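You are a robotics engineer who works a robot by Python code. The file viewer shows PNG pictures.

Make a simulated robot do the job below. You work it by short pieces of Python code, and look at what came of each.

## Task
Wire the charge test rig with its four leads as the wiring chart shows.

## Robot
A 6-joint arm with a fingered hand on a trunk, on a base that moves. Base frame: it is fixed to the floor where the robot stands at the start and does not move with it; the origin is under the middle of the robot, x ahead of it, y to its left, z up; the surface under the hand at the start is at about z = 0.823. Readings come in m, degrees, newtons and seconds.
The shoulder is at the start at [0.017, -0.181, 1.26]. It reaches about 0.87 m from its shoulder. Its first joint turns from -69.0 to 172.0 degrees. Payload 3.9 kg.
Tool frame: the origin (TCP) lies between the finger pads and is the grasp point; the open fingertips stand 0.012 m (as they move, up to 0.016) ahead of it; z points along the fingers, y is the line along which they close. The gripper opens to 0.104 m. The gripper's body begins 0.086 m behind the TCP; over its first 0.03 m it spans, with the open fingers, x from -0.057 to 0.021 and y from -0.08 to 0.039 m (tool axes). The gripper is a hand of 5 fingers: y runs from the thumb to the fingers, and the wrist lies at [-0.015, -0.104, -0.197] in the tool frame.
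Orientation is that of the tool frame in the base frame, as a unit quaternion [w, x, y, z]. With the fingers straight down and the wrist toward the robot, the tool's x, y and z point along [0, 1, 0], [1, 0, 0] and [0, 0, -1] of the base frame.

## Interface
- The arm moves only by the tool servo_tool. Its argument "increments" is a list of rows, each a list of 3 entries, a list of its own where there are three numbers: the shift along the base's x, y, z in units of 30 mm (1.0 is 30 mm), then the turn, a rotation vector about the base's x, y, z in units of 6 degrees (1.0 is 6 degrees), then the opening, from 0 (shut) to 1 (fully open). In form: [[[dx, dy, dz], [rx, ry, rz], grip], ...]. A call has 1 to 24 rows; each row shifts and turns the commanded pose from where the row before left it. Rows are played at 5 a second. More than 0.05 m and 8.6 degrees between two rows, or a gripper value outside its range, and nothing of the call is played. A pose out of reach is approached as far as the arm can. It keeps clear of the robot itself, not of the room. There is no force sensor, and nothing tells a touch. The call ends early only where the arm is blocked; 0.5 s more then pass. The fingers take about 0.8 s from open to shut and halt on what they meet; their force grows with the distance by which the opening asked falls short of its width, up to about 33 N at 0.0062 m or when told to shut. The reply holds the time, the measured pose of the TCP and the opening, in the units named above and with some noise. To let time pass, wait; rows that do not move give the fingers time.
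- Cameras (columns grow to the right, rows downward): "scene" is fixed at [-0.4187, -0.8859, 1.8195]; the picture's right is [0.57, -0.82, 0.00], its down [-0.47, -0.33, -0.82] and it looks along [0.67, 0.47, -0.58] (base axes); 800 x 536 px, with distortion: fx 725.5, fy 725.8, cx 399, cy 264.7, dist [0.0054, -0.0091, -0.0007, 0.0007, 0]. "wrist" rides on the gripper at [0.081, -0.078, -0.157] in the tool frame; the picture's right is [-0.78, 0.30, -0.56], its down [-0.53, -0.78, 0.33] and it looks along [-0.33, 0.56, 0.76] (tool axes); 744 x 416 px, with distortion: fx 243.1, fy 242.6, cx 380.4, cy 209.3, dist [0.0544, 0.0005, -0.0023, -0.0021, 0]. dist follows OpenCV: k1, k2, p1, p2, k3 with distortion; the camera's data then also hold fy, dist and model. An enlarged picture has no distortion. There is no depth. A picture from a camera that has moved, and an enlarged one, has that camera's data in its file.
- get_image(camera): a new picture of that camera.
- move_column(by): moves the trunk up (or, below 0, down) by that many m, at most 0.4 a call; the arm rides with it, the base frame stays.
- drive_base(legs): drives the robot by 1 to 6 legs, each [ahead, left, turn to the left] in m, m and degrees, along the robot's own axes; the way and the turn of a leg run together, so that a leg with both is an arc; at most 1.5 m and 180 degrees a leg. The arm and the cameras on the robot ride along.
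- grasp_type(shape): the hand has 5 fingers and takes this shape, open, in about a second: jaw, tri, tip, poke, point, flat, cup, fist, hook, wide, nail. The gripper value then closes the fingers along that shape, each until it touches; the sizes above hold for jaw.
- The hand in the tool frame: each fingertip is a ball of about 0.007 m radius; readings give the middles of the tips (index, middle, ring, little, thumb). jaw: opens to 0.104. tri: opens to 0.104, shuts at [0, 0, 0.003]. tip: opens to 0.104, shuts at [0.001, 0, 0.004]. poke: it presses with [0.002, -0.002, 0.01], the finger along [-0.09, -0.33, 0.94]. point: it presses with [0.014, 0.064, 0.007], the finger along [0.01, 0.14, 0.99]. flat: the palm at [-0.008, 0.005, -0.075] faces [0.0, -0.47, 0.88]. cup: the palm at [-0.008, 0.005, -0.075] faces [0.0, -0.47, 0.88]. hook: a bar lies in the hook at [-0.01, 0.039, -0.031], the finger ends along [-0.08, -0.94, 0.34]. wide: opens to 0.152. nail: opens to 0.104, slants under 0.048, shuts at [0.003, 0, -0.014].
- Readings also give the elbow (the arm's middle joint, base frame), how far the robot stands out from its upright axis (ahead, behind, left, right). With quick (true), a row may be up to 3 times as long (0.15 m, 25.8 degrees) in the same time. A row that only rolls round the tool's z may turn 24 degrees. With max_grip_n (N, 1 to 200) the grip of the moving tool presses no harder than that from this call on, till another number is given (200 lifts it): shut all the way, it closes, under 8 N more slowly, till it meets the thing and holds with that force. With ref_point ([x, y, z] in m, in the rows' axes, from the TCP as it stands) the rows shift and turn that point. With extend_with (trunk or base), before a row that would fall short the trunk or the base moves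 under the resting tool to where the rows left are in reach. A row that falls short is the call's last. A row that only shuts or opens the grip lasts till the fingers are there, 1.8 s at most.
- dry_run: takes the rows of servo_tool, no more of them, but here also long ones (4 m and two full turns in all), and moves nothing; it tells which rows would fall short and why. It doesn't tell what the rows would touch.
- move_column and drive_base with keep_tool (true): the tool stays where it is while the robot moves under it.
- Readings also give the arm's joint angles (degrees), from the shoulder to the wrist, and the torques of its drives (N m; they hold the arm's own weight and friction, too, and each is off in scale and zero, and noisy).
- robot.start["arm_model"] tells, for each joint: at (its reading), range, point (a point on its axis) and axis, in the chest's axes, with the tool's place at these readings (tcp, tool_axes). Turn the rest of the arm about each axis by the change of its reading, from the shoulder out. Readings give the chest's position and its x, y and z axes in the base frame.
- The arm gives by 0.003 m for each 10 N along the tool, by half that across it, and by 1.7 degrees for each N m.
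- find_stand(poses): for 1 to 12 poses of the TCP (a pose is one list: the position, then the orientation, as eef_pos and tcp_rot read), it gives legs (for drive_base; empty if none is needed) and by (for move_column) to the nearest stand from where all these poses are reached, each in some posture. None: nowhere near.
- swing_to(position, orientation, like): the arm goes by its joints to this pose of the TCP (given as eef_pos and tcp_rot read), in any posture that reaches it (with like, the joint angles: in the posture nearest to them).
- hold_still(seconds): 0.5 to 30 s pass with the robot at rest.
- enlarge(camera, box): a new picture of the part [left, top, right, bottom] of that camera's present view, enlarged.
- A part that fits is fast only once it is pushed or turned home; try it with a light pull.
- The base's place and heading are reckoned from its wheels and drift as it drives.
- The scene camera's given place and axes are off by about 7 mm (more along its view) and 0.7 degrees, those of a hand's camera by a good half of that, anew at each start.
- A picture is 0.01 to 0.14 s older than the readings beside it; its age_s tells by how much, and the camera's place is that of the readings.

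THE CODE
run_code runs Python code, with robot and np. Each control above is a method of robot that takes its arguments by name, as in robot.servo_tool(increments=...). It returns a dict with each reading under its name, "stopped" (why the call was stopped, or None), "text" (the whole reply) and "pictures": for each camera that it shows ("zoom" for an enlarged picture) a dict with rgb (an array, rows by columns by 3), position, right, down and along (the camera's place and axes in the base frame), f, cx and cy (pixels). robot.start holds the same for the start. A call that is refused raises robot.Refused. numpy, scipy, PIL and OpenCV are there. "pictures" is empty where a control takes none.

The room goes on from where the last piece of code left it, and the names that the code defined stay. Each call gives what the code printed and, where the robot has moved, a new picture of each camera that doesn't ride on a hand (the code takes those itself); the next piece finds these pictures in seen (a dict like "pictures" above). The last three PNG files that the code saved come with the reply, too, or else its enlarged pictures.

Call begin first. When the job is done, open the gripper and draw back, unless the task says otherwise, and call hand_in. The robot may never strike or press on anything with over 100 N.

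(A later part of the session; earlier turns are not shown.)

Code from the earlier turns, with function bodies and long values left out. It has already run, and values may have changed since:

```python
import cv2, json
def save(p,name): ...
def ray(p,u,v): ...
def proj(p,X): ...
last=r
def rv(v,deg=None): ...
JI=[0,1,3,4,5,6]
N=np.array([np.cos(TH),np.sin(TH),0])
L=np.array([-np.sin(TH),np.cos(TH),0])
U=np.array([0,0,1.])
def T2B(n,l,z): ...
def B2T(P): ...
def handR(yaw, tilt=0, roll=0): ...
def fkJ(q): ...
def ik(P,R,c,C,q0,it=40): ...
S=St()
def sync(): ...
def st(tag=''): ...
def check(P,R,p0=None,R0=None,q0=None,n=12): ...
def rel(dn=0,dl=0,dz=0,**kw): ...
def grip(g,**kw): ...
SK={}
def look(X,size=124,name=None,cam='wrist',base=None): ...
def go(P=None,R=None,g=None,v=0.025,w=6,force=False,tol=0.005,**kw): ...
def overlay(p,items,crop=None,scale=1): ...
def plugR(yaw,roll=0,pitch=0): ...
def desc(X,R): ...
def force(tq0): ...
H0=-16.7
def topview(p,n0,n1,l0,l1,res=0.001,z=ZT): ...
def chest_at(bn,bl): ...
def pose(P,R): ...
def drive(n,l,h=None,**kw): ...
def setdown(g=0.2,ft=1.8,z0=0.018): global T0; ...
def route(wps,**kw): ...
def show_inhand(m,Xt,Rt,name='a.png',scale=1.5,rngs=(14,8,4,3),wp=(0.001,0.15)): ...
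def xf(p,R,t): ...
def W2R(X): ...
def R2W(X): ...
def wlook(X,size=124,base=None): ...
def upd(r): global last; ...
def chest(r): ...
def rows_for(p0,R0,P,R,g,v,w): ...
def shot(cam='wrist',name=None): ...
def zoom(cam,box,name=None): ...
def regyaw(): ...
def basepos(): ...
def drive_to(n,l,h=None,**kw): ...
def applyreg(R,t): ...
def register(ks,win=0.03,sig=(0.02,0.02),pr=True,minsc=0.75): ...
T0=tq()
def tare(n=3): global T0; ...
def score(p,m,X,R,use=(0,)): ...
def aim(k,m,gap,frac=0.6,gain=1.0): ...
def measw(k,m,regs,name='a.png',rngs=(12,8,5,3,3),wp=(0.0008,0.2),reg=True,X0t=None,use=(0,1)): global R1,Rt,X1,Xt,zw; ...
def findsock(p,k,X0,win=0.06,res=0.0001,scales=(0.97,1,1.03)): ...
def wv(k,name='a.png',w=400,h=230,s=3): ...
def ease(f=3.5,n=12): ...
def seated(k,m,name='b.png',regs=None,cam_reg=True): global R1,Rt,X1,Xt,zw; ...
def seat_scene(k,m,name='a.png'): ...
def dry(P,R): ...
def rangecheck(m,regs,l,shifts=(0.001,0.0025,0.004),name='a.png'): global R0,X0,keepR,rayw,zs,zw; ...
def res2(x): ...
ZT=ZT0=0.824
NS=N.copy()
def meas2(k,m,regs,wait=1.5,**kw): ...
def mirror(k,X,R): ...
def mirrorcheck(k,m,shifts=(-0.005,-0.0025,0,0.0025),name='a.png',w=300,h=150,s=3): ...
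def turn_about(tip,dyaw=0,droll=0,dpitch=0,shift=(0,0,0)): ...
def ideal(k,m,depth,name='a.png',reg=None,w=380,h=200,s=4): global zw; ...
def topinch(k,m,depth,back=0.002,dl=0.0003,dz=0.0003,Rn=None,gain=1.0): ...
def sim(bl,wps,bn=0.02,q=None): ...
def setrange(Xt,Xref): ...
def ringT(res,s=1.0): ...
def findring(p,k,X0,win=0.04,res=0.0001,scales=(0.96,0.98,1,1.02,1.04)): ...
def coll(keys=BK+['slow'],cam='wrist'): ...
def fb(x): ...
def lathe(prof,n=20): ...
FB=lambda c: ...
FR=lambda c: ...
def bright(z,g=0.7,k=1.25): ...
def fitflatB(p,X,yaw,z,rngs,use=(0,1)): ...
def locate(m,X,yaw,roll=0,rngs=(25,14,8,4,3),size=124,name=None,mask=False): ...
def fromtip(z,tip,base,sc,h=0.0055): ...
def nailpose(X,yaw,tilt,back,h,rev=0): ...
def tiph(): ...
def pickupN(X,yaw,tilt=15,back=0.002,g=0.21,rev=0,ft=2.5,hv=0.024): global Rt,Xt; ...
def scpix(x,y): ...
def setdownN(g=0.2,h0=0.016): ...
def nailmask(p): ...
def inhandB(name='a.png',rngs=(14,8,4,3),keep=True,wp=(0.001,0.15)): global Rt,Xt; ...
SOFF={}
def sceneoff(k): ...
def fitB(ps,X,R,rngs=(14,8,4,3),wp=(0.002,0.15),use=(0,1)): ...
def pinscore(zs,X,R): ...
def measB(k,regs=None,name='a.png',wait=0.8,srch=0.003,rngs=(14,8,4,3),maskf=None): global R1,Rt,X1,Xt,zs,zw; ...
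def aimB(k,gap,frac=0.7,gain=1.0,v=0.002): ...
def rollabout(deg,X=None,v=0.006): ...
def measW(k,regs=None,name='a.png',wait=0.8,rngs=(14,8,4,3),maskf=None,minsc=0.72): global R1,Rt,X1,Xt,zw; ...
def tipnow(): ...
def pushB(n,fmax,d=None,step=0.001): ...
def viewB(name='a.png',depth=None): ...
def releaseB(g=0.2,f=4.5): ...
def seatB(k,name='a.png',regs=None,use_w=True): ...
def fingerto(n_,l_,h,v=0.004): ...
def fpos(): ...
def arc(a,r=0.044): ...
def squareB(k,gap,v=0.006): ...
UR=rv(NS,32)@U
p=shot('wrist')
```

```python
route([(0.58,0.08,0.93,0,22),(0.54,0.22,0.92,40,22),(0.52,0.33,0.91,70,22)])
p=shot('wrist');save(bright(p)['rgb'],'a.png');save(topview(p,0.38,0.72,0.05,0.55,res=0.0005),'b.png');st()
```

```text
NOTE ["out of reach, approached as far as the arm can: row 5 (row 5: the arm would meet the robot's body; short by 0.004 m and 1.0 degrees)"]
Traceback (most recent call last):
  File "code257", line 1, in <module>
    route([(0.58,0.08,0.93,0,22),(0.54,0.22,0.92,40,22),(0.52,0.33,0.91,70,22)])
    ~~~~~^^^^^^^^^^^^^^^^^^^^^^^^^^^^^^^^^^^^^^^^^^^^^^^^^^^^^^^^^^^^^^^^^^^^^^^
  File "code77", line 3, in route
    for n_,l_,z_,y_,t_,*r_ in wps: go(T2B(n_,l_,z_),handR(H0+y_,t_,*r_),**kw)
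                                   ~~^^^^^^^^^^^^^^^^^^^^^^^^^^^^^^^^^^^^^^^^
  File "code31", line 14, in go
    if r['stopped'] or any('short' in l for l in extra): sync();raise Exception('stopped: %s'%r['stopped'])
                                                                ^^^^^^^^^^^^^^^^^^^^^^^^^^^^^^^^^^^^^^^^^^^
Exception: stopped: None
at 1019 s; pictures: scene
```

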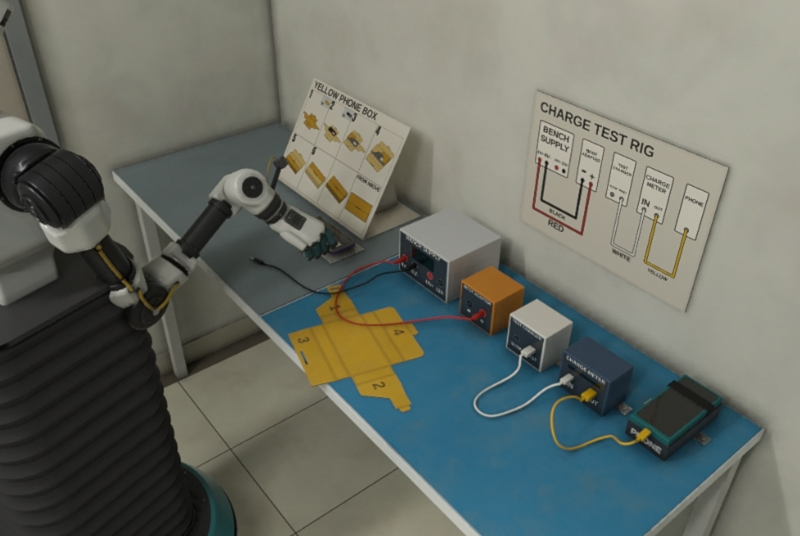

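```python
st();print(basepos())
z=look(T2B(0.55,0.28,ZT),200,cam='scene');save(bright(z)['rgb'],'a.png');save(topview(z,0.40,0.70,0.10,0.50,res=0.0005),'b.png')
```

```text
T [0.5506 0.1762 0.9199] err [0. 0. 0.] rot err [0. 0. 0.] w 0.0211 q [ 15.7  -9.4 104.8 -40.9 -88.6  75.6] elb [0.15 0.22 0.95] t 1019.2
(array([-0.0029,  0.3022]), np.float64(-0.5720785307816421))
at 1019 s; pictures: a.png, b.png
```

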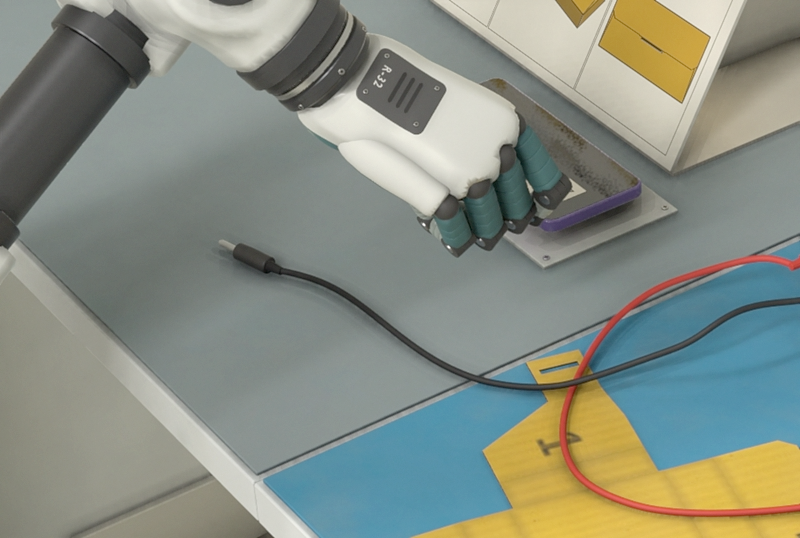

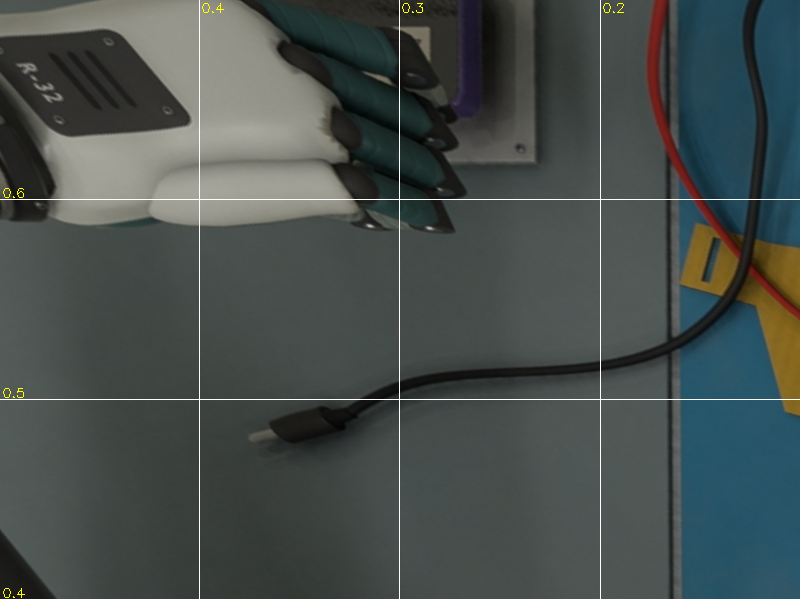

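```python
print(last['text'])
c,C=chest(last);b,h0=basepos()
def ikat(bn,bl,hd,P,R,q0):
    Rz=rv(U,hd-h0+1e-9);B0=T2B(b[0],b[1],0);cc=T2B(bn,bl,0)+Rz@(c-B0);CC=Rz@C
    q,e=ik(P,R,cc,CC,q0,it=80);el=cc+CC@fkJ(q)[3][2];return q,e,B2T(Rz.T@(el-T2B(bn,bl,0)))
q0=np.array([19,-1,0,87,-8,-63,44.])
for hd in (0,15,30):
  for bn in (-0.08,-0.14,-0.2):
    for bl in (0.15,0.25,0.35,0.45):
        q,e,el=ikat(bn,bl,hd,T2B(0.483,0.343,0.82),handR(H0+103,22),q0)
        print(hd,bn,bl,'OK ' if e<5e-3 else 'no ',np.round(q[JI]),el.round(2))
```

```text
time_s: 1019.2
eef_pos: [0.5836, 0.0491, 0.9197]
tcp_rot: [-0.028, 0.973, 0.126, 0.19]
grip_width: 0.0211
shape: nail
fingertips: [[0.0026, 0.0178, -0.0137], [-0.0093, -0.0042, -0.0471], [-0.0247, -0.0079, -0.0552], [-0.0359, -0.008, -0.0621], [0.0017, -0.0183, -0.0149]]
joint angles: [15.7, -9.4, 0.0, 104.8, -40.9, -88.6, 75.6]
joint torques: [11.18, -0.53, 0.68, 6.7, -0.97, 0.42, -0.03]
elbow: [0.2066, 0.1726, 0.9524]
out of reach, approached as far as the arm can: row 5 (row 5: the arm would meet the robot's body; short by 0.004 m and 1.0 degrees)
joints allow a turn about the tool's z of: [40.0, -10.0]
trunk travel left (down, up): [-0.364, 0.094]
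robot x, y, heading: [0.0714, 0.2942, 3.4]
stands out: [0.508, 0.307, 0.284, 0.335]
chest position: [0.0518, 0.2895, 1.2597]
chest axes: [[0.9979, 0.0591, -0.0252], [-0.0591, 0.9983, 0.0016], [0.0253, -0.0001, 0.9997]]
0 -0.08 0.15 no  [ 27. -23.  71.  -9. -57.  16.] [ 0.18 -0.    1.  ]
0 -0.08 0.25 OK  [ 20. -13.  86.   3. -66.  11.] [ 0.17 -0.06  0.96]
0 -0.08 0.35 OK  [ 15.   2.  95.  18. -69.  11.] [ 0.17 -0.15  0.95]
0 -0.08 0.45 OK  [  9.  19.  98.  34. -66.  13.] [ 0.17 -0.25  0.96]
0 -0.14 0.15 OK  [ 39. -18.  53.  -4. -51.  18.] [ 0.25 -0.01  1.03]
0 -0.14 0.25 OK  [ 31.  -9.  71.   8. -60.  11.] [ 0.23 -0.07  0.99]
0 -0.14 0.35 OK  [ 25.   4.  80.  21. -65.   9.] [ 0.23 -0.14  0.97]
0 -0.14 0.45 OK  [ 21.  18.  83.  36. -65.   7.] [ 0.23 -0.23  0.97]
0 -0.2 0.15 no  [ 64. -13.   7.   5. -29.  17.] [ 0.34 -0.01  1.14]
0 -0.2 0.25 OK  [ 44.  -5.  48.  12. -52.   9.] [ 0.3  -0.07  1.04]
0 -0.2 0.35 OK  [ 38.   5.  60.  24. -59.   4.] [ 0.29 -0.14  1.01]
0 -0.2 0.45 OK  [ 35.  17.  63.  37. -61.  -1.] [ 0.29 -0.2   1.01]
15 -0.08 0.15 OK  [ 20.  -9.  85.  -4. -62.  26.] [ 0.18 -0.08  0.96]
15 -0.08 0.25 OK  [ 11.   4.  99.  10. -66.  27.] [ 0.15 -0.17  0.94]
15 -0.08 0.35 OK  [ -0.  23. 106.  25. -61.  32.] [ 0.13 -0.29  0.96]
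15 -0.08 0.45 OK  [-15.  47. 107.  40. -44.  41.] [ 0.1  -0.41  1.03]
15 -0.14 0.15 OK  [ 29.  -4.  72.   2. -58.  26.] [ 0.23 -0.1   0.98]
15 -0.14 0.25 OK  [ 20.   8.  86.  15. -62.  25.] [ 0.21 -0.18  0.96]
15 -0.14 0.35 OK  [ 10.  24.  93.  29. -60.  27.] [ 0.18 -0.28  0.97]
15 -0.14 0.45 OK  [ -1.  42.  95.  46. -49.  28.] [ 0.15 -0.38  1.02]
15 -0.2 0.15 OK  [ 41.   0.  53.   7. -50.  24.] [ 0.29 -0.11  1.02]
15 -0.2 0.25 OK  [ 30.  11.  69.  19. -57.  20.] [ 0.26 -0.18  0.99]
15 -0.2 0.35 OK  [ 22.  24.  77.  33. -58.  19.] [ 0.23 -0.26  0.99]
15 -0.2 0.45 OK  [ 14.  38.  79.  50. -53.  16.] [ 0.21 -0.34  1.01]
30 -0.08 0.15 OK  [  9.   9.  98.   3. -63.  43.] [ 0.15 -0.2   0.94]
30 -0.08 0.25 OK  [ -6.  27. 108.  15. -58.  52.] [ 0.1  -0.32  0.96]
30 -0.08 0.35 OK  [-29.  54. 112.  18. -37.  76.] [ 0.07 -0.45  1.08]
30 -0.08 0.45 no  [-59.  78.  92. -34.  -6. 151.] [ 0.11 -0.49  1.2 ]
30 -0.14 0.15 OK  [ 17.  14.  86.   9. -60.  41.] [ 0.2  -0.22  0.96]
30 -0.14 0.25 OK  [  2.  30.  97.  22. -56.  47.] [ 0.15 -0.32  0.98]
30 -0.14 0.35 OK  [-18.  52. 102.  32. -39.  61.] [ 0.1  -0.43  1.06]
30 -0.14 0.45 no  [-50.  78.  87. -17.  -3. 134.] [ 0.12 -0.49  1.19]
30 -0.2 0.15 OK  [ 26.  18.  72.  15. -55.  36.] [ 0.25 -0.22  0.99]
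30 -0.2 0.25 OK  [ 12.  32.  84.  28. -54.  39.] [ 0.2  -0.31  0.99]
30 -0.2 0.35 OK  [ -4.  49.  89.  42. -42.  44.] [ 0.15 -0.4   1.04]
30 -0.2 0.45 OK  [-26.  68.  88.  59. -21.  47.] [ 0.13 -0.47  1.14]
at 1019 s; pictures: none, as the robot has not moved
```

```python
drive(-0.13,0.38);st()
c,C=chest(last);b,h0=basepos()
wps=[(0.46,0.28,0.915,55,22,0),(0.478,0.338,0.885,100,22,0)]
for w_ in wps:
    P,R=T2B(*w_[:3]),handR(H0+w_[3],w_[4]);print(check(P,R))
    if not dry(P,R):break
    go(P,R)
p=shot('wrist');save(bright(p)['rgb'],'a.png');z=look(T2B(0.483,0.343,ZT+0.005),160)
save(overlay(bright(z),[('B',T2B(0.483,0.343,ZT+0.0055),plugR(103))],scale=1.5),'b.png');st()
```

```text
base (array([-0.124 ,  0.3782]), np.float64(-0.2720785307816418)) 1021.1
 T [0.4283 0.2567 0.9209] err [0. 0. 0.] rot err [0. 0. 0.] w 0.0211 q [ 15.6  -9.4 105.  -41.  -88.5  75.7] elb [0.02 0.3  0.95] t 1022.0
(np.True_, array([ 17.,  -2.,   0., 106., -18., -82.,  55.]), np.float64(0.947))
every row is in reach
(np.True_, array([ 22.,   7.,   0.,  96.,  21., -77.,  16.]), np.float64(0.948))
every row is in reach
 T [0.4777 0.3396 0.884 ] err [-0.3  1.6 -1. ] rot err [0. 0. 0.] w 0.0211 q [ 22.2   7.2  96.6  20.6 -77.1  16.5] elb [0.09 0.22 0.96] t 1025.4
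at 1025 s; pictures: scene, a.png, b.png
```

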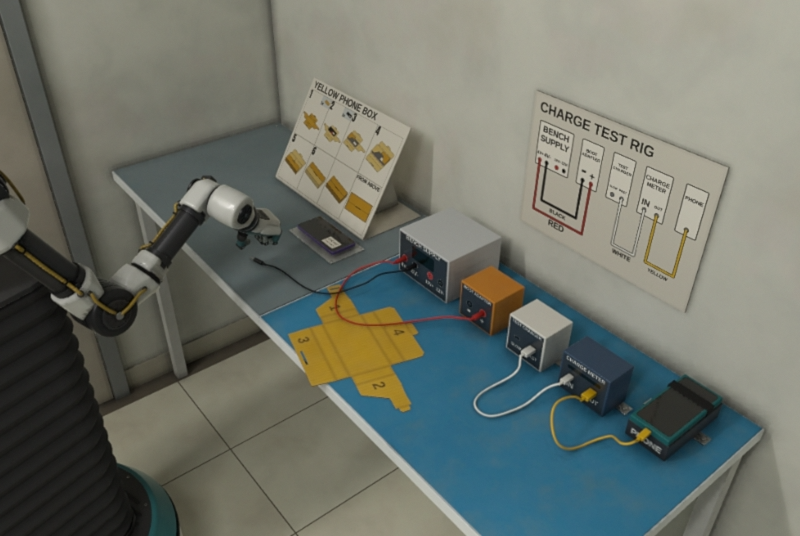

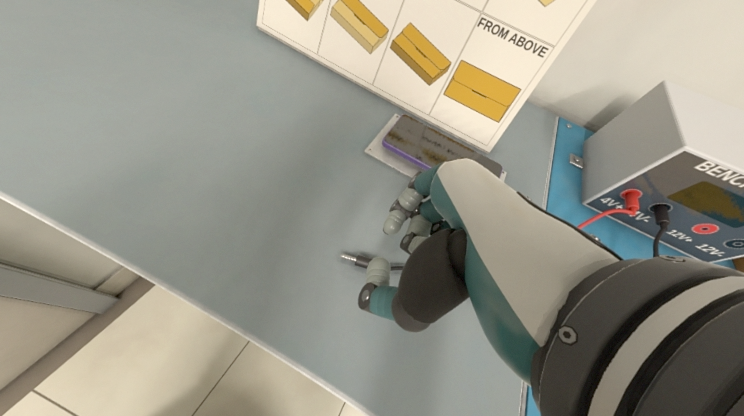

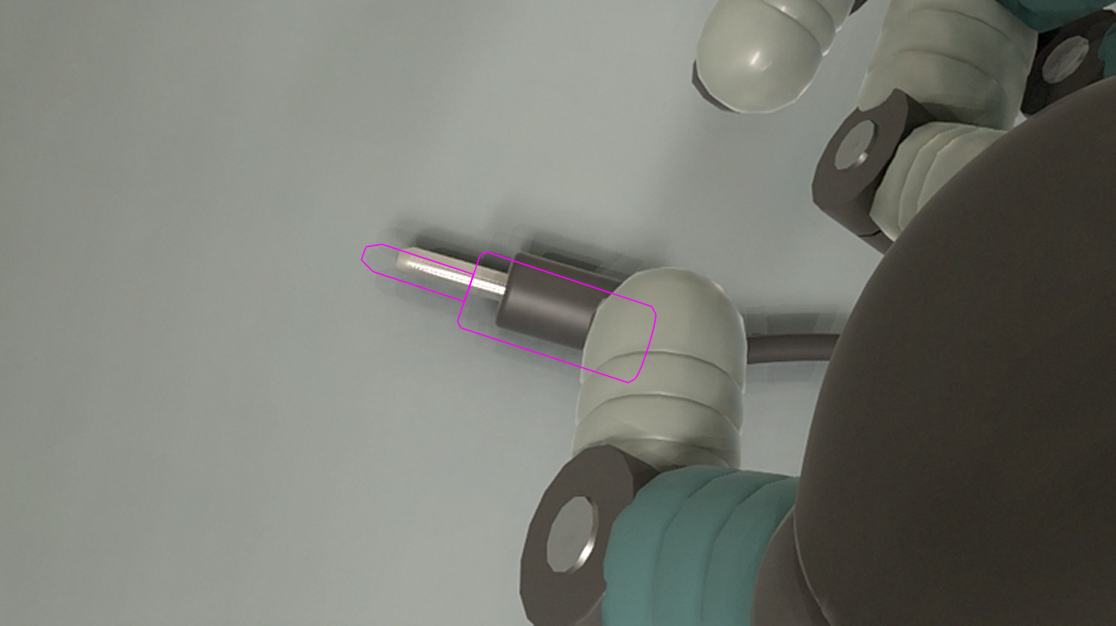

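```python
X,yaw=fromtip(z,(398,257),(503,286),1.5);print(B2T(X),yaw)
X,R,yaw,Xt,med=locate('B',X,yaw,rngs=(10,6,4,3),name='a.png');print(desc(X,R),med)
X,R,yaw=pickupN(X,yaw,tilt=22,back=0.003)
```

```text
[0.4865 0.3389 0.8295] 105.92697059746148
T [0.4864 0.3385 0.8295] yaw 105.7 up -0.0 roll 0.0 0.4020241095673672
T [0.4858 0.3383 0.8295] yaw 105.4 up -0.0 roll 0.0 0.44 corr [-0.6  0.9 -9.4]
T [0.4869 0.3386 0.8295] yaw 105.5 up -0.0 roll 0.0 0.55 corr [ 1.7 -1.8 -2.1]
touch 5.3 7.6 [-1.7 -0.6  2.9]
final [  6.4  -0.1 -10. ] left [-0.6  1.6 -2.4] 0.51
at 1035 s; pictures: scene, c.png, b.png, a.png
```

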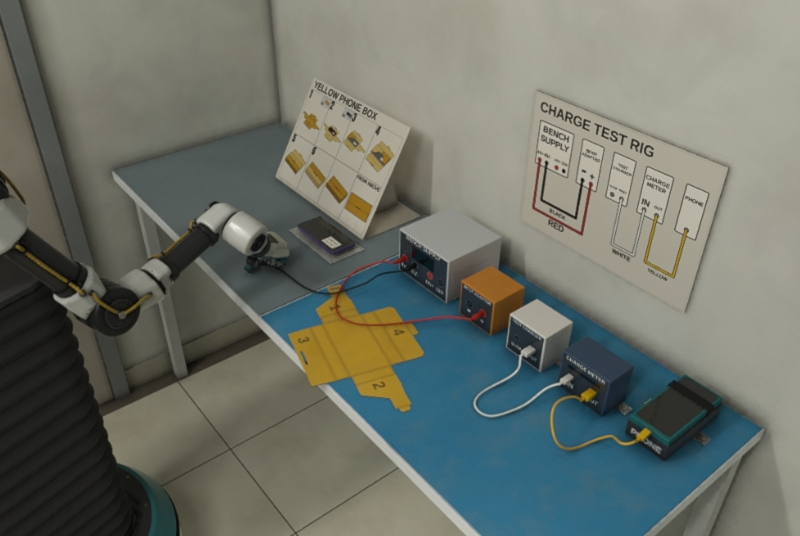

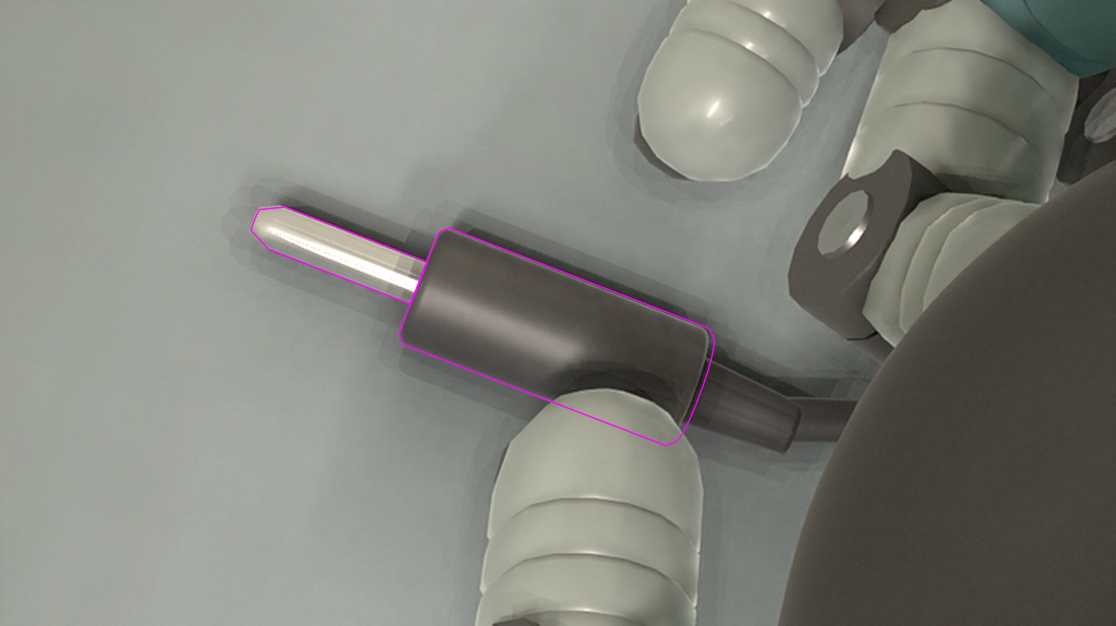

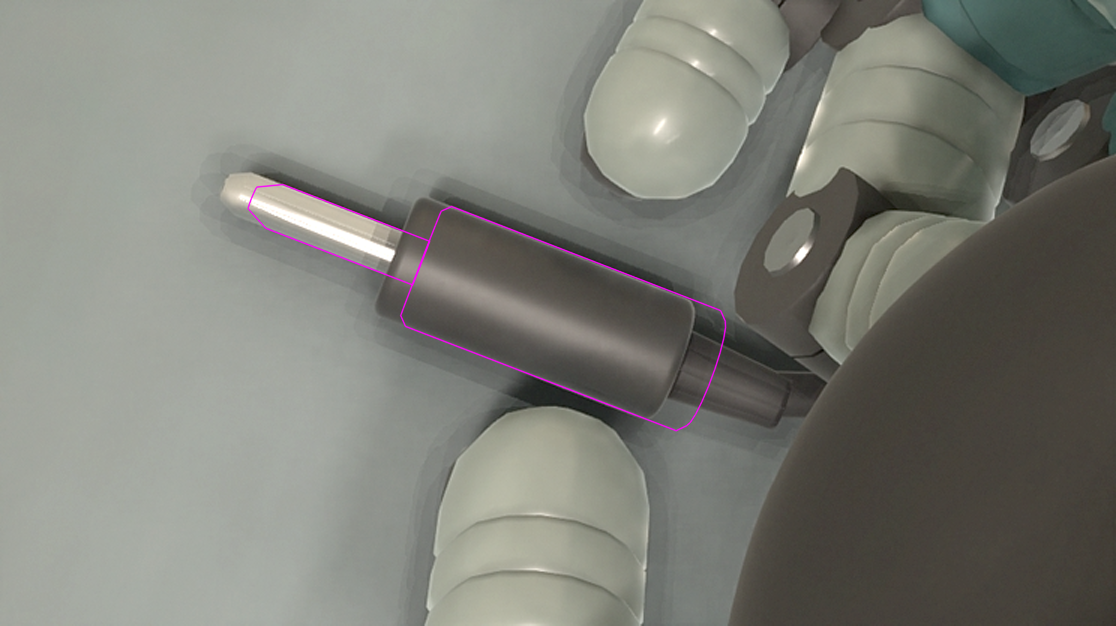

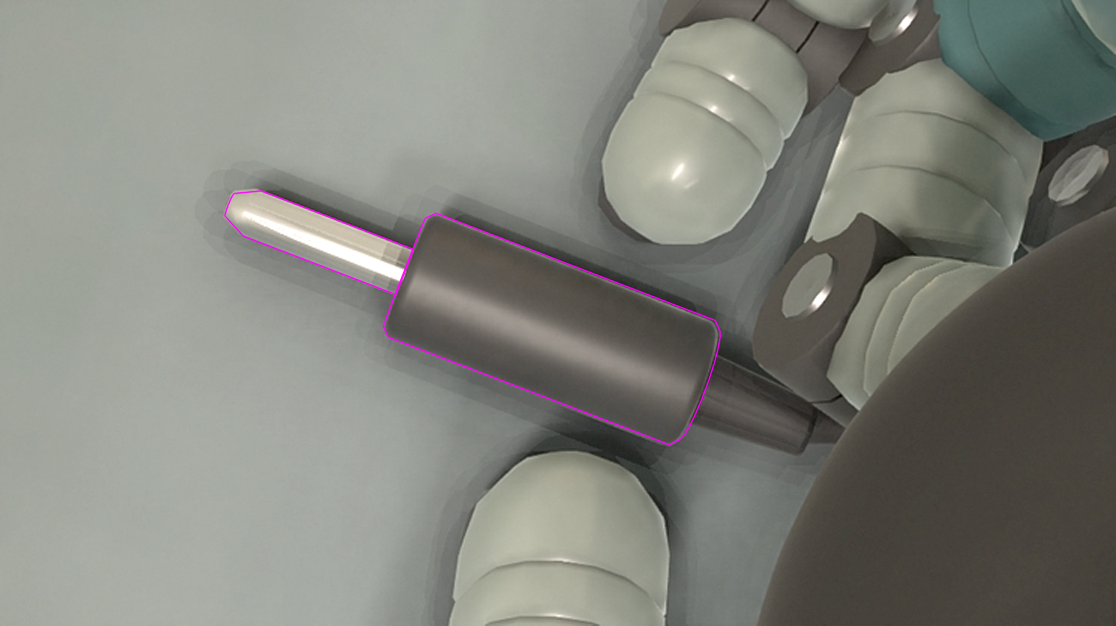

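```python
rel(dz=-0.0009);print(round(tiph()*1000,1),force(T0).round(1))
grip(0.0,max_grip_n=5)
Xt=np.array([0.0064,-0.003,-0.0105]);Rt=S.R.T@plugR(108)
inhandB('b.png',rngs=(10,6,4,3))
rel(dz=0.008,v=0.004);rel(dz=0.02,v=0.008)
grip(0.0,max_grip_n=9)
inhandB('a.png',rngs=(10,6,4,3))
```

```text
6.8 [ 0.8 -1.6  3.3]
in tool [  6.3  -2.3 -10.9] range -0.3 T [0.485  0.3383 0.8291] yaw 110.4 up 0.5 roll -0.0 0.0117 [0.0043, 0.0107, -0.0138] [0.0034, -0.0142, -0.0152]
in tool [  5.6  -3.9 -10.4] range 4.6 T [0.483  0.3383 0.854 ] yaw 106.1 up 3.2 roll 0.2 0.0061 [0.0036, 0.0068, -0.0148] [0.0034, -0.0142, -0.0152]
at 1039 s; pictures: scene, b.png, a.png
```

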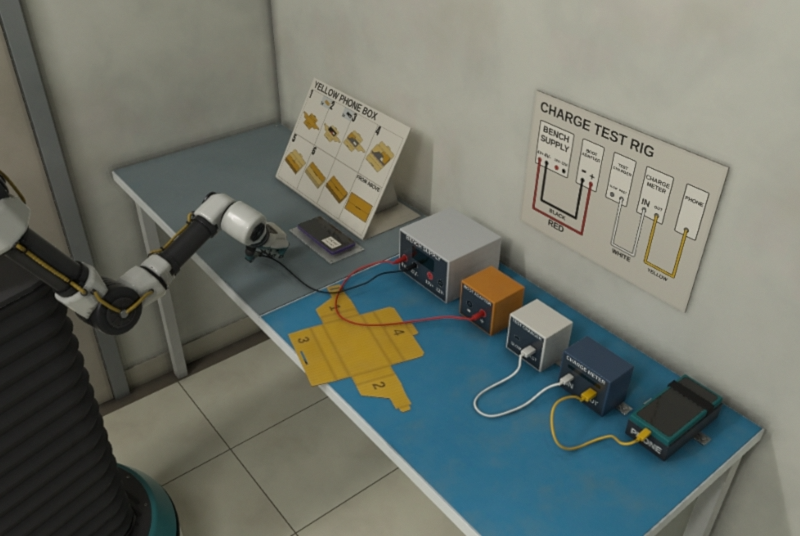

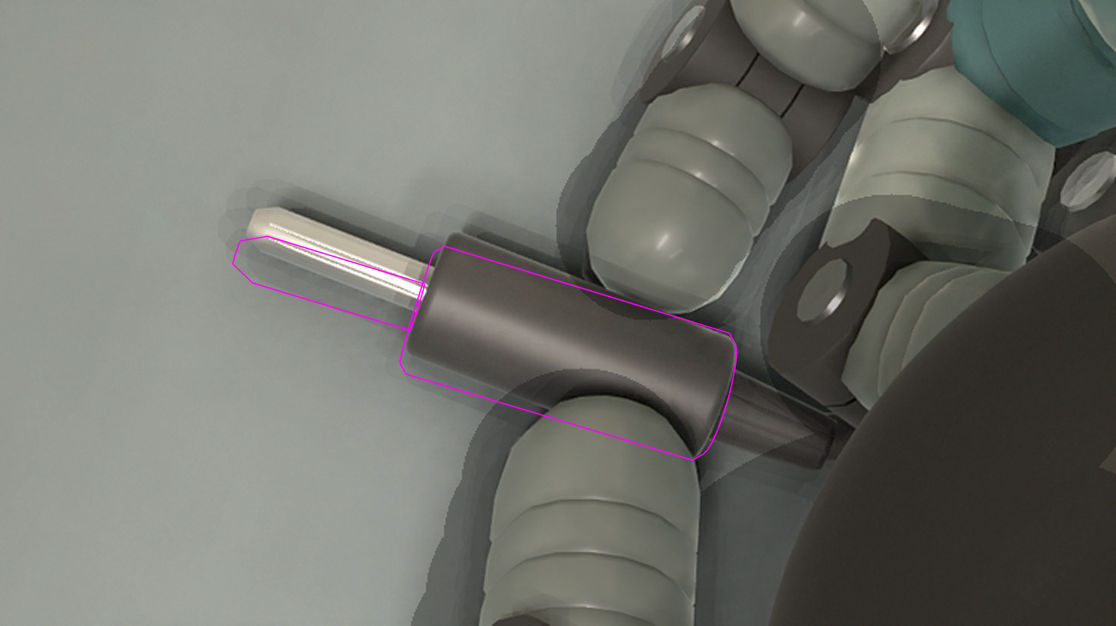

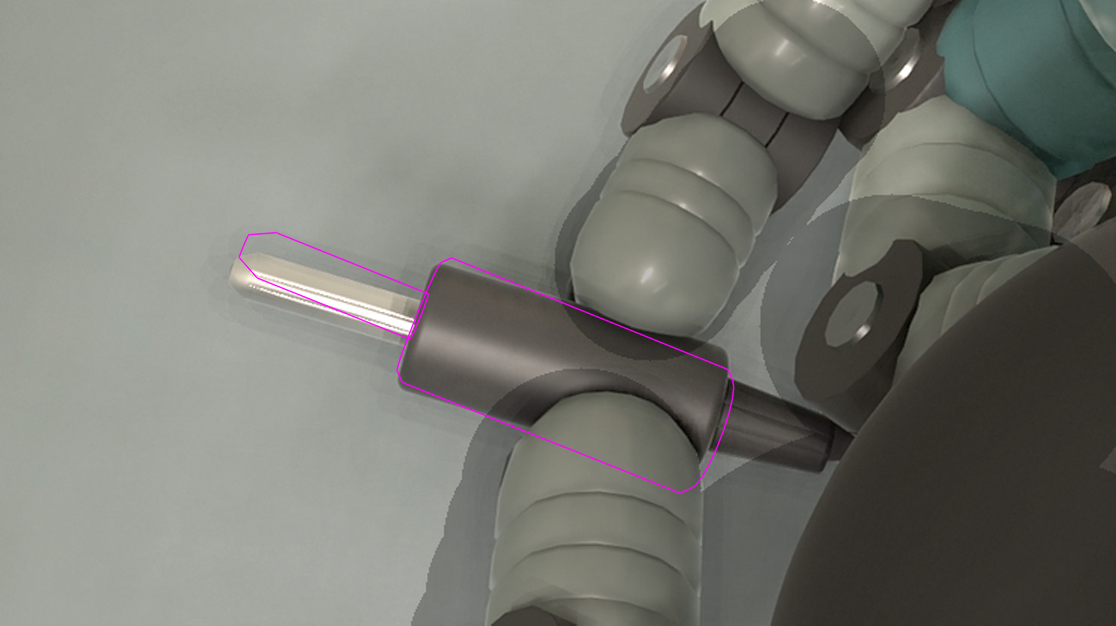

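```python
Xt=np.array([0.0058,-0.0038,-0.010]);Rt=S.R.T@plugR(110.5)
inhandB('b.png',rngs=(8,6,4,3))
for w_ in [(0.50,0.30,0.875,80,22),(0.53,0.22,0.895,45,22),(0.55,0.15,0.905,5,22)]:
    P,R=T2B(*w_[:3]),handR(H0+w_[3],w_[4])
    if not dry(P,R):break
    go(P,R,v=0.012,w=4)
inhandB('a.png',rngs=(8,6,4,3))
z=look(T2B(0.55,0.12,ZT+0.03),220,cam='scene');save(bright(z)['rgb'],'c.png')
```

```text
in tool [  5.9  -3.3 -10.2] range 5.6 T [0.4835 0.3388 0.8539] yaw 110.4 up 0.1 roll 0.0 0.0061 [0.0036, 0.0068, -0.0148] [0.0034, -0.0142, -0.0152]
every row is in reach
every row is in reach
every row is in reach
in tool [  6.2  -3.4 -10. ] range 0.8 T [0.5531 0.1527 0.9186] yaw 11.9 up 4.2 roll -0.2 0.0044 [0.0035, 0.0066, -0.0124] [0.0028, -0.0129, -0.0158]
at 1045 s; pictures: scene, b.png, a.png, c.png
```

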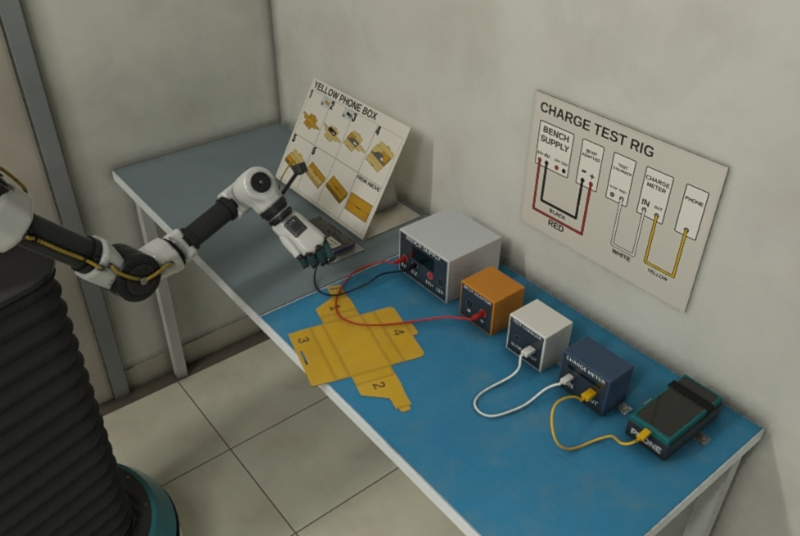

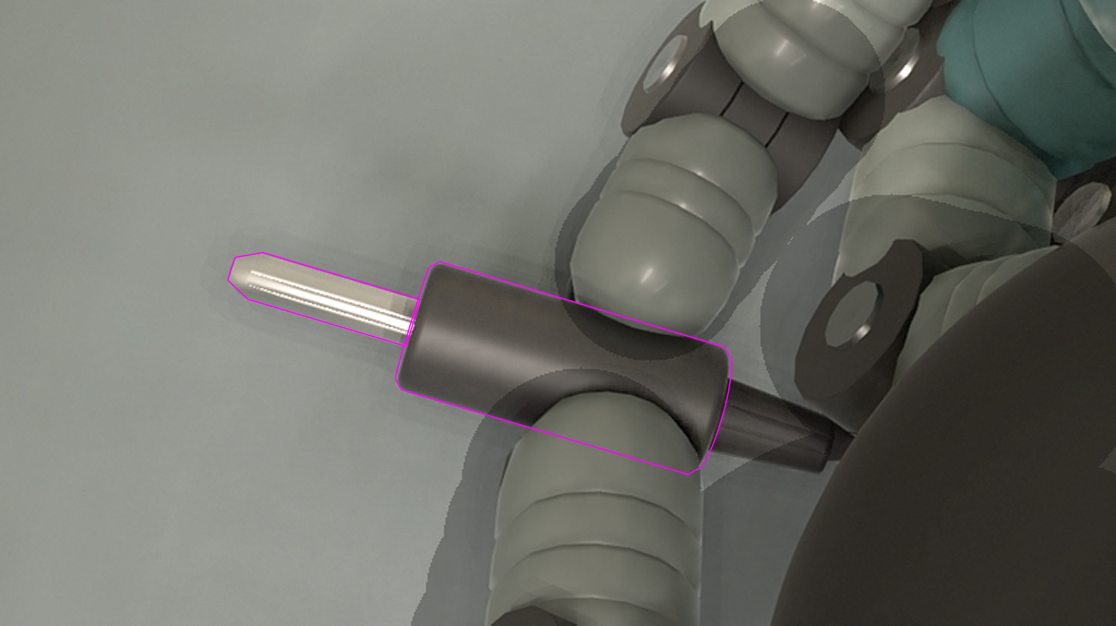

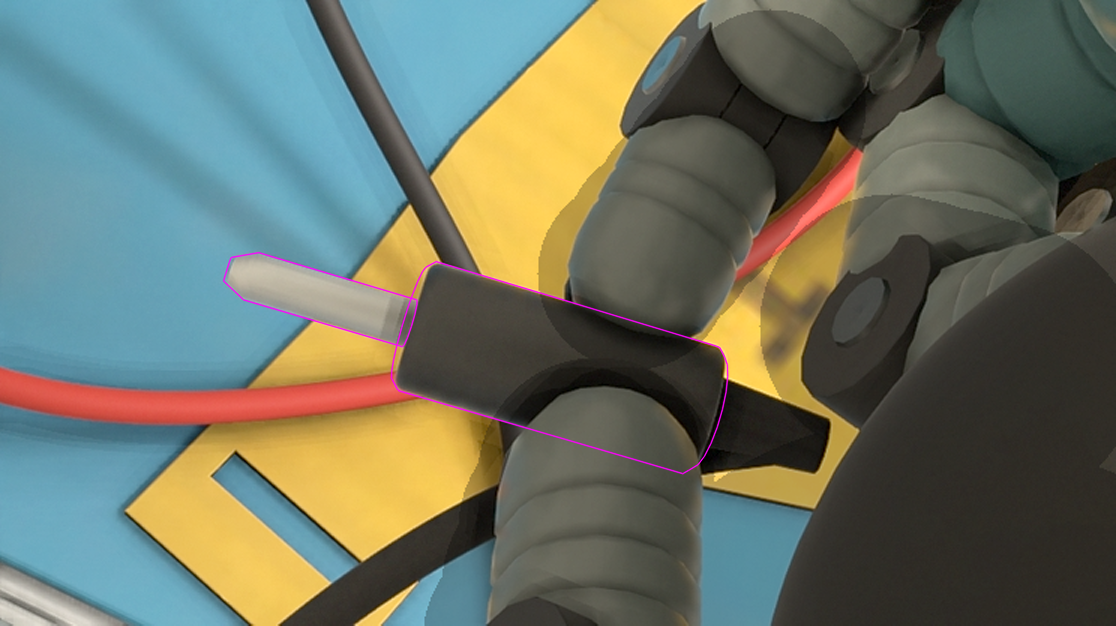

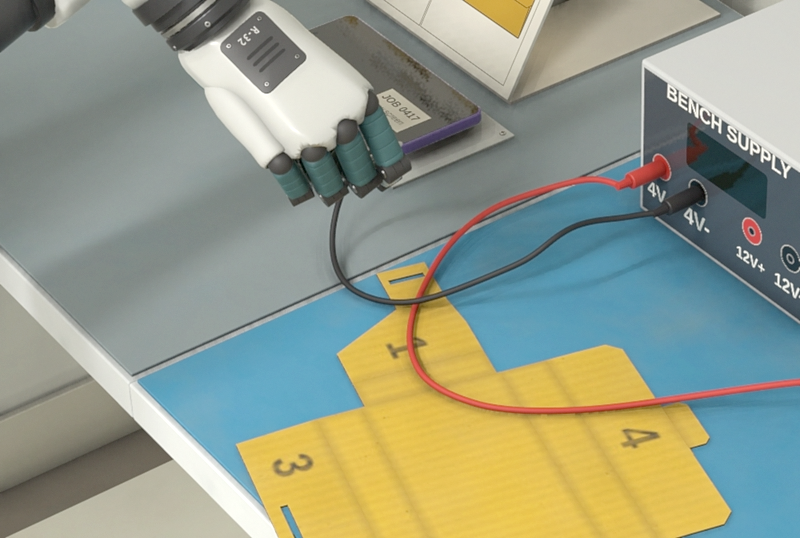

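```python
go(T2B(0.535,0.11,0.905),handR(H0+0,22),v=0.012,w=4)
drive(-0.07,0.27);st()
z=look(T2B(0.56,0.02,ZT+0.03),220,cam='scene');save(bright(z)['rgb'],'c.png')
go(S.cp-N*0.05-L*0.02,v=0.012)
drive(0.0,0.19);st()
z=look(T2B(0.58,-0.03,ZT+0.03),220,cam='scene');save(bright(z)['rgb'],'b.png')
p=shot('wrist');save(bright(p)['rgb'],'a.png')
```

```text
base (array([-0.0639,  0.2735]), np.float64(-0.3720785307816419)) 1048.4
 T [0.5903 0.0024 0.9063] err [0. 0. 0.] rot err [0. 0. 0.] w 0.0044 q [ 33.5  11.2  71.6 -31.4 -91.4 104.3] elb [0.21 0.11 1.  ] t 1049.3
base (array([-0.0094,  0.1923]), np.float64(-0.3720785307816419)) 1052.4
 T [ 0.605  -0.1023  0.9073] err [0. 0. 0.] rot err [0. 0. 0.] w 0.0043 q [ 24.1  14.4  86.3 -28.  -96.8 102.8] elb [ 0.24 -0.    0.98] t 1053.3
at 1053 s; pictures: scene, c.png, b.png, a.png
```

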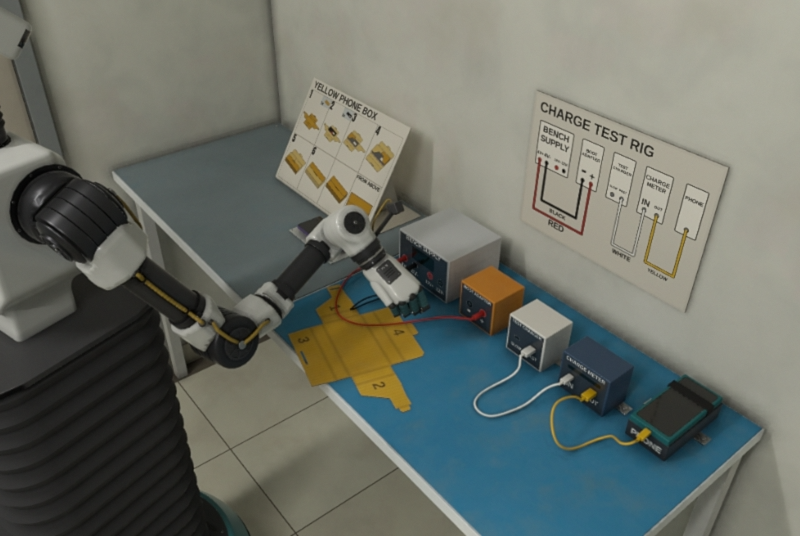

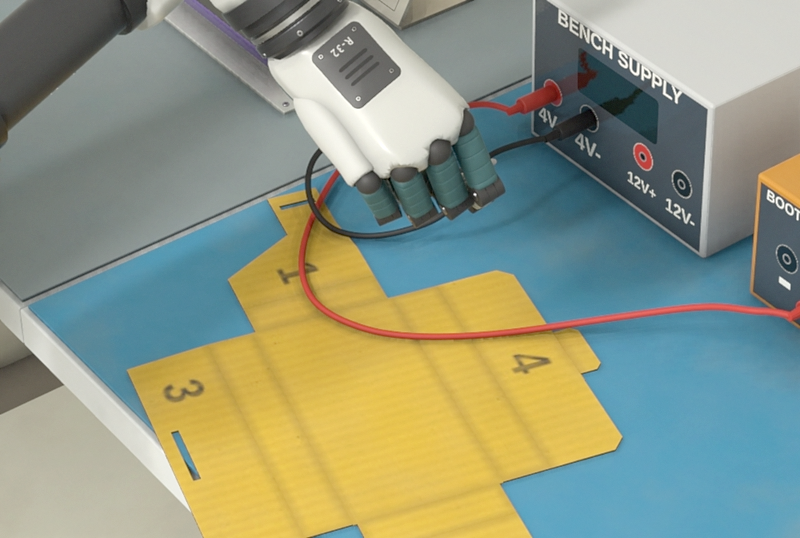

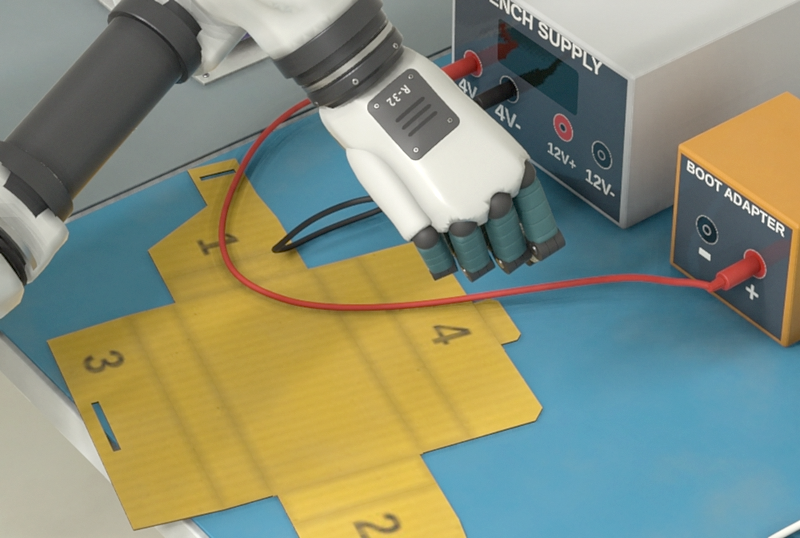

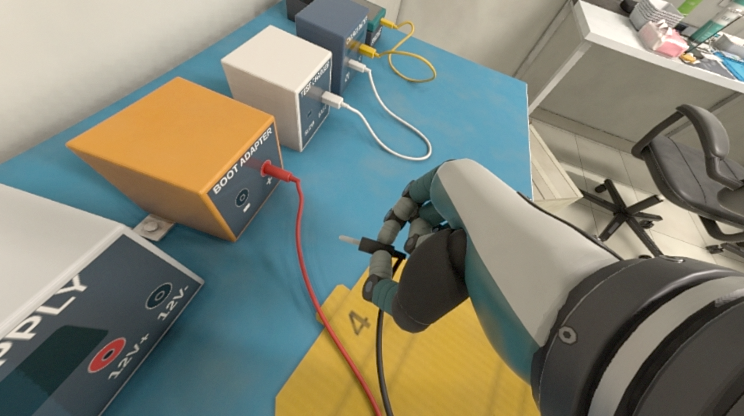

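```python
register(['am','m12','p12','slow'],win=0.06);register(['am','m12','p12','slow'],sig=(0.003,0.004))
pw=shot('wrist');zs=look(T2B(0.64,-0.1,ZT+0.03),160,cam='scene');zs['position']=zs['position']+SOFF['ap']
im=zs['rgb'].astype(float);red=(im[...,0]-im[...,1]>45)&(im[...,0]>1.8*im[...,1])&(im[...,2]>0.8*im[...,1])
dt=cv2.distanceTransform(red.astype(np.uint8),cv2.DIST_L2,3)
iw=pw['rgb'].astype(float);rw_=iw[...,0]-iw[...,1]
for v_ in range(195,400,20):
    u_=280+int(np.argmax(np.where(iw[v_,280:385,2]>0.7*iw[v_,280:385,1],rw_[v_,280:385],0)));a,d=ray(pw,u_,v_)
    ts=np.linspace(0.12,0.4,600);Ps=a+ts[:,None]*d;uv=proj(zs,Ps).astype(np.float32);sc=cv2.remap(dt,uv[None,:,0],uv[None,:,1],cv2.INTER_LINEAR)[0]*(Ps[:,2]>ZT-0.003)*(Ps[:,2]<0.9)
    print(v_,u_,B2T(Ps[np.argmax(sc)]).round(3),round(float(sc.max()),1))
save(bright(zs)['rgb'],'a.png')
```

```text
reg ['am', 'm12', 'p12', 'slow'] step [-4.  -2.9  0.6] [ 0.03 -0.03 -0.25] res [0.15 0.05 0.07 0.02]
reg ['am', 'm12', 'p12', 'slow'] step [ 0.   0.  -0.1] [ 0.01  0.   -0.  ] res [0.19 0.07 0.07 0.05]
195 301 [ 0.688 -0.149  0.868] 4.5
215 299 [ 0.681 -0.131  0.861] 1.7
235 298 [ 0.674 -0.113  0.855] 3.4
255 300 [ 0.665 -0.098  0.848] 3.3
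275 305 [ 0.653 -0.084  0.841] 3.8
295 312 [ 0.639 -0.07   0.836] 3.9
315 322 [ 0.623 -0.058  0.833] 3.2
335 333 [ 0.607 -0.046  0.829] 1.9
355 346 [ 0.59  -0.036  0.827] 1.9
375 359 [ 0.574 -0.025  0.827] 1.0
395 370 [ 0.56  -0.015  0.827] 0.7
at 1053 s; pictures: a.png
```

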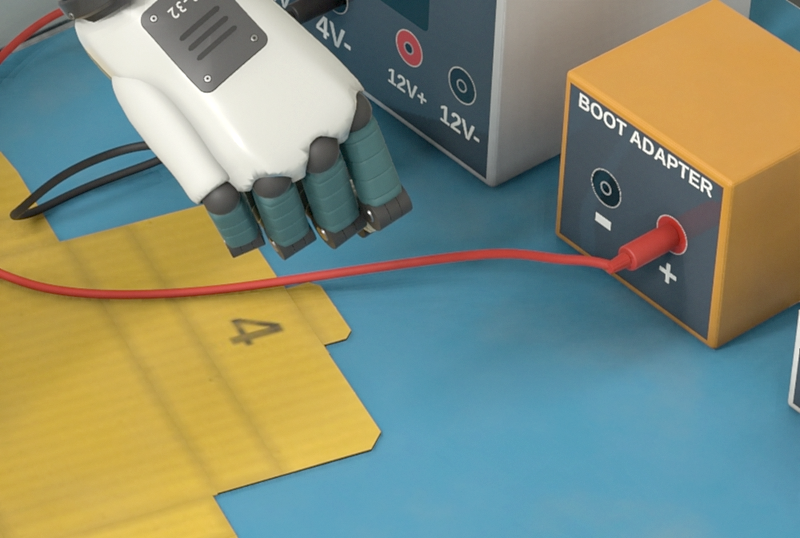

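```python
KEY='am';REGS=['am','m12','p12','slow']
go(T2B(0.635,-0.115,0.872),handR(H0-30,24,0),v=0.01,w=3)
register(REGS,sig=(0.003,0.004))
measB('am',REGS,srch=0.004,rngs=(8,6,4,3))
```

```text
reg ['am', 'slow'] step [-0.1 -1.2 -0.9] [ 0.    0.04 -0.12] res [0.09 0.09]
reg ['am', 'slow'] step [ 0.   0.  -0.2] [-0.    0.01 -0.04] res [0.04 0.05]
shift 0.8 score 80 T [ 0.638  -0.1129  0.8814] yaw -26.3 up 1.9  | tip - socket [-69.01  -1.82  13.63] | in tool [ 5.9 -3.5 -9.6] [0.0035, 0.0066, -0.0124] [0.0028, -0.0129, -0.0158]
at 1057 s; pictures: scene, a.png
```

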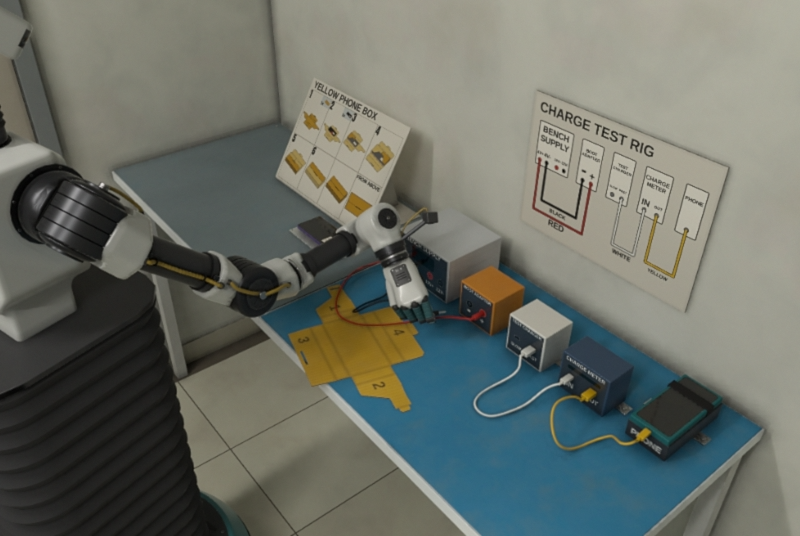

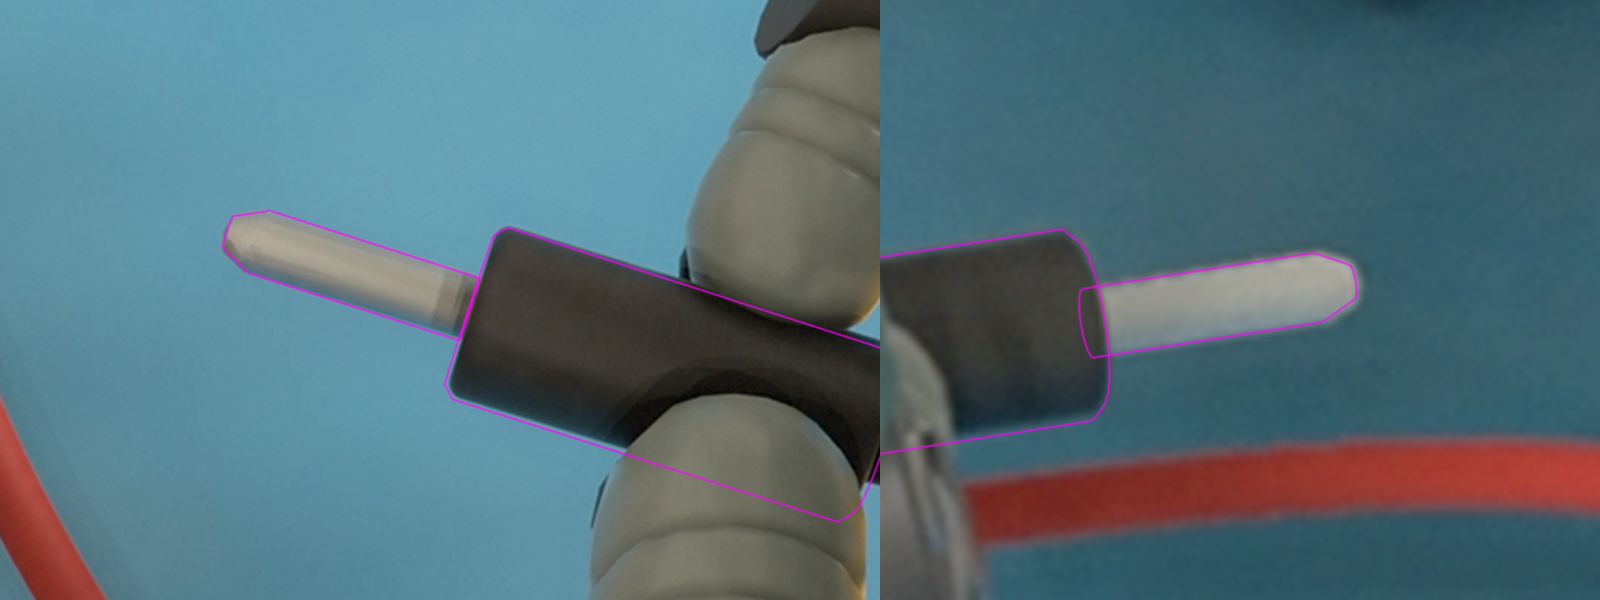

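```python
SK['amh']=SK['am']+U*0.012
squareB('amh',0.055)
P,R=rollabout(-8);print(check(P+NS*0.08-U*0.012,R),dry(P+NS*0.08-U*0.012,R));go(P,R,v=0.006,w=3)
REGS=['am','slow','m12']
measW('amh',REGS,rngs=(8,6,4,3),name='b.png')
aimB('amh',0.025,v=0.005);measW('amh',REGS,rngs=(8,6,4,3))
p=shot('wrist');save(bright(p)['rgb'],'c.png')
```

```text
every row is in reach
(np.True_, array([ 59.,  12.,   0.,  10., -48., -63., 127.]), np.float64(1.004)) True
reg ['am', 'slow', 'm12'] step [-0.1  1.1  0.6] [-0.03 -0.02  0.15] res [0.13 0.07 0.11]
T [ 0.6485 -0.1215  0.8818] yaw -0.1 up 0.0  | tip - socket [-55.46   2.21   1.15] | in tool [ 5.3 -3.3 -9.9] free fit  0.3 up 0.6  [0.0035, 0.0066, -0.0124] [0.0028, -0.0129, -0.0158]
reg ['am', 'slow', 'm12'] step [-0.2  0.4  0.1] [ 0.04  0.   -0.09] res [0.13 0.07 0.1 ]
T [ 0.6782 -0.125   0.8804] yaw 0.1 up -0.2  | tip - socket [-25.81  -1.19  -0.39] | in tool [  5.   -3.1 -10. ] free fit  1.3 up 1.5  [0.0035, 0.0066, -0.0124] [0.0028, -0.0129, -0.0158]
at 1063 s; pictures: scene, b.png, a.png, c.png
```

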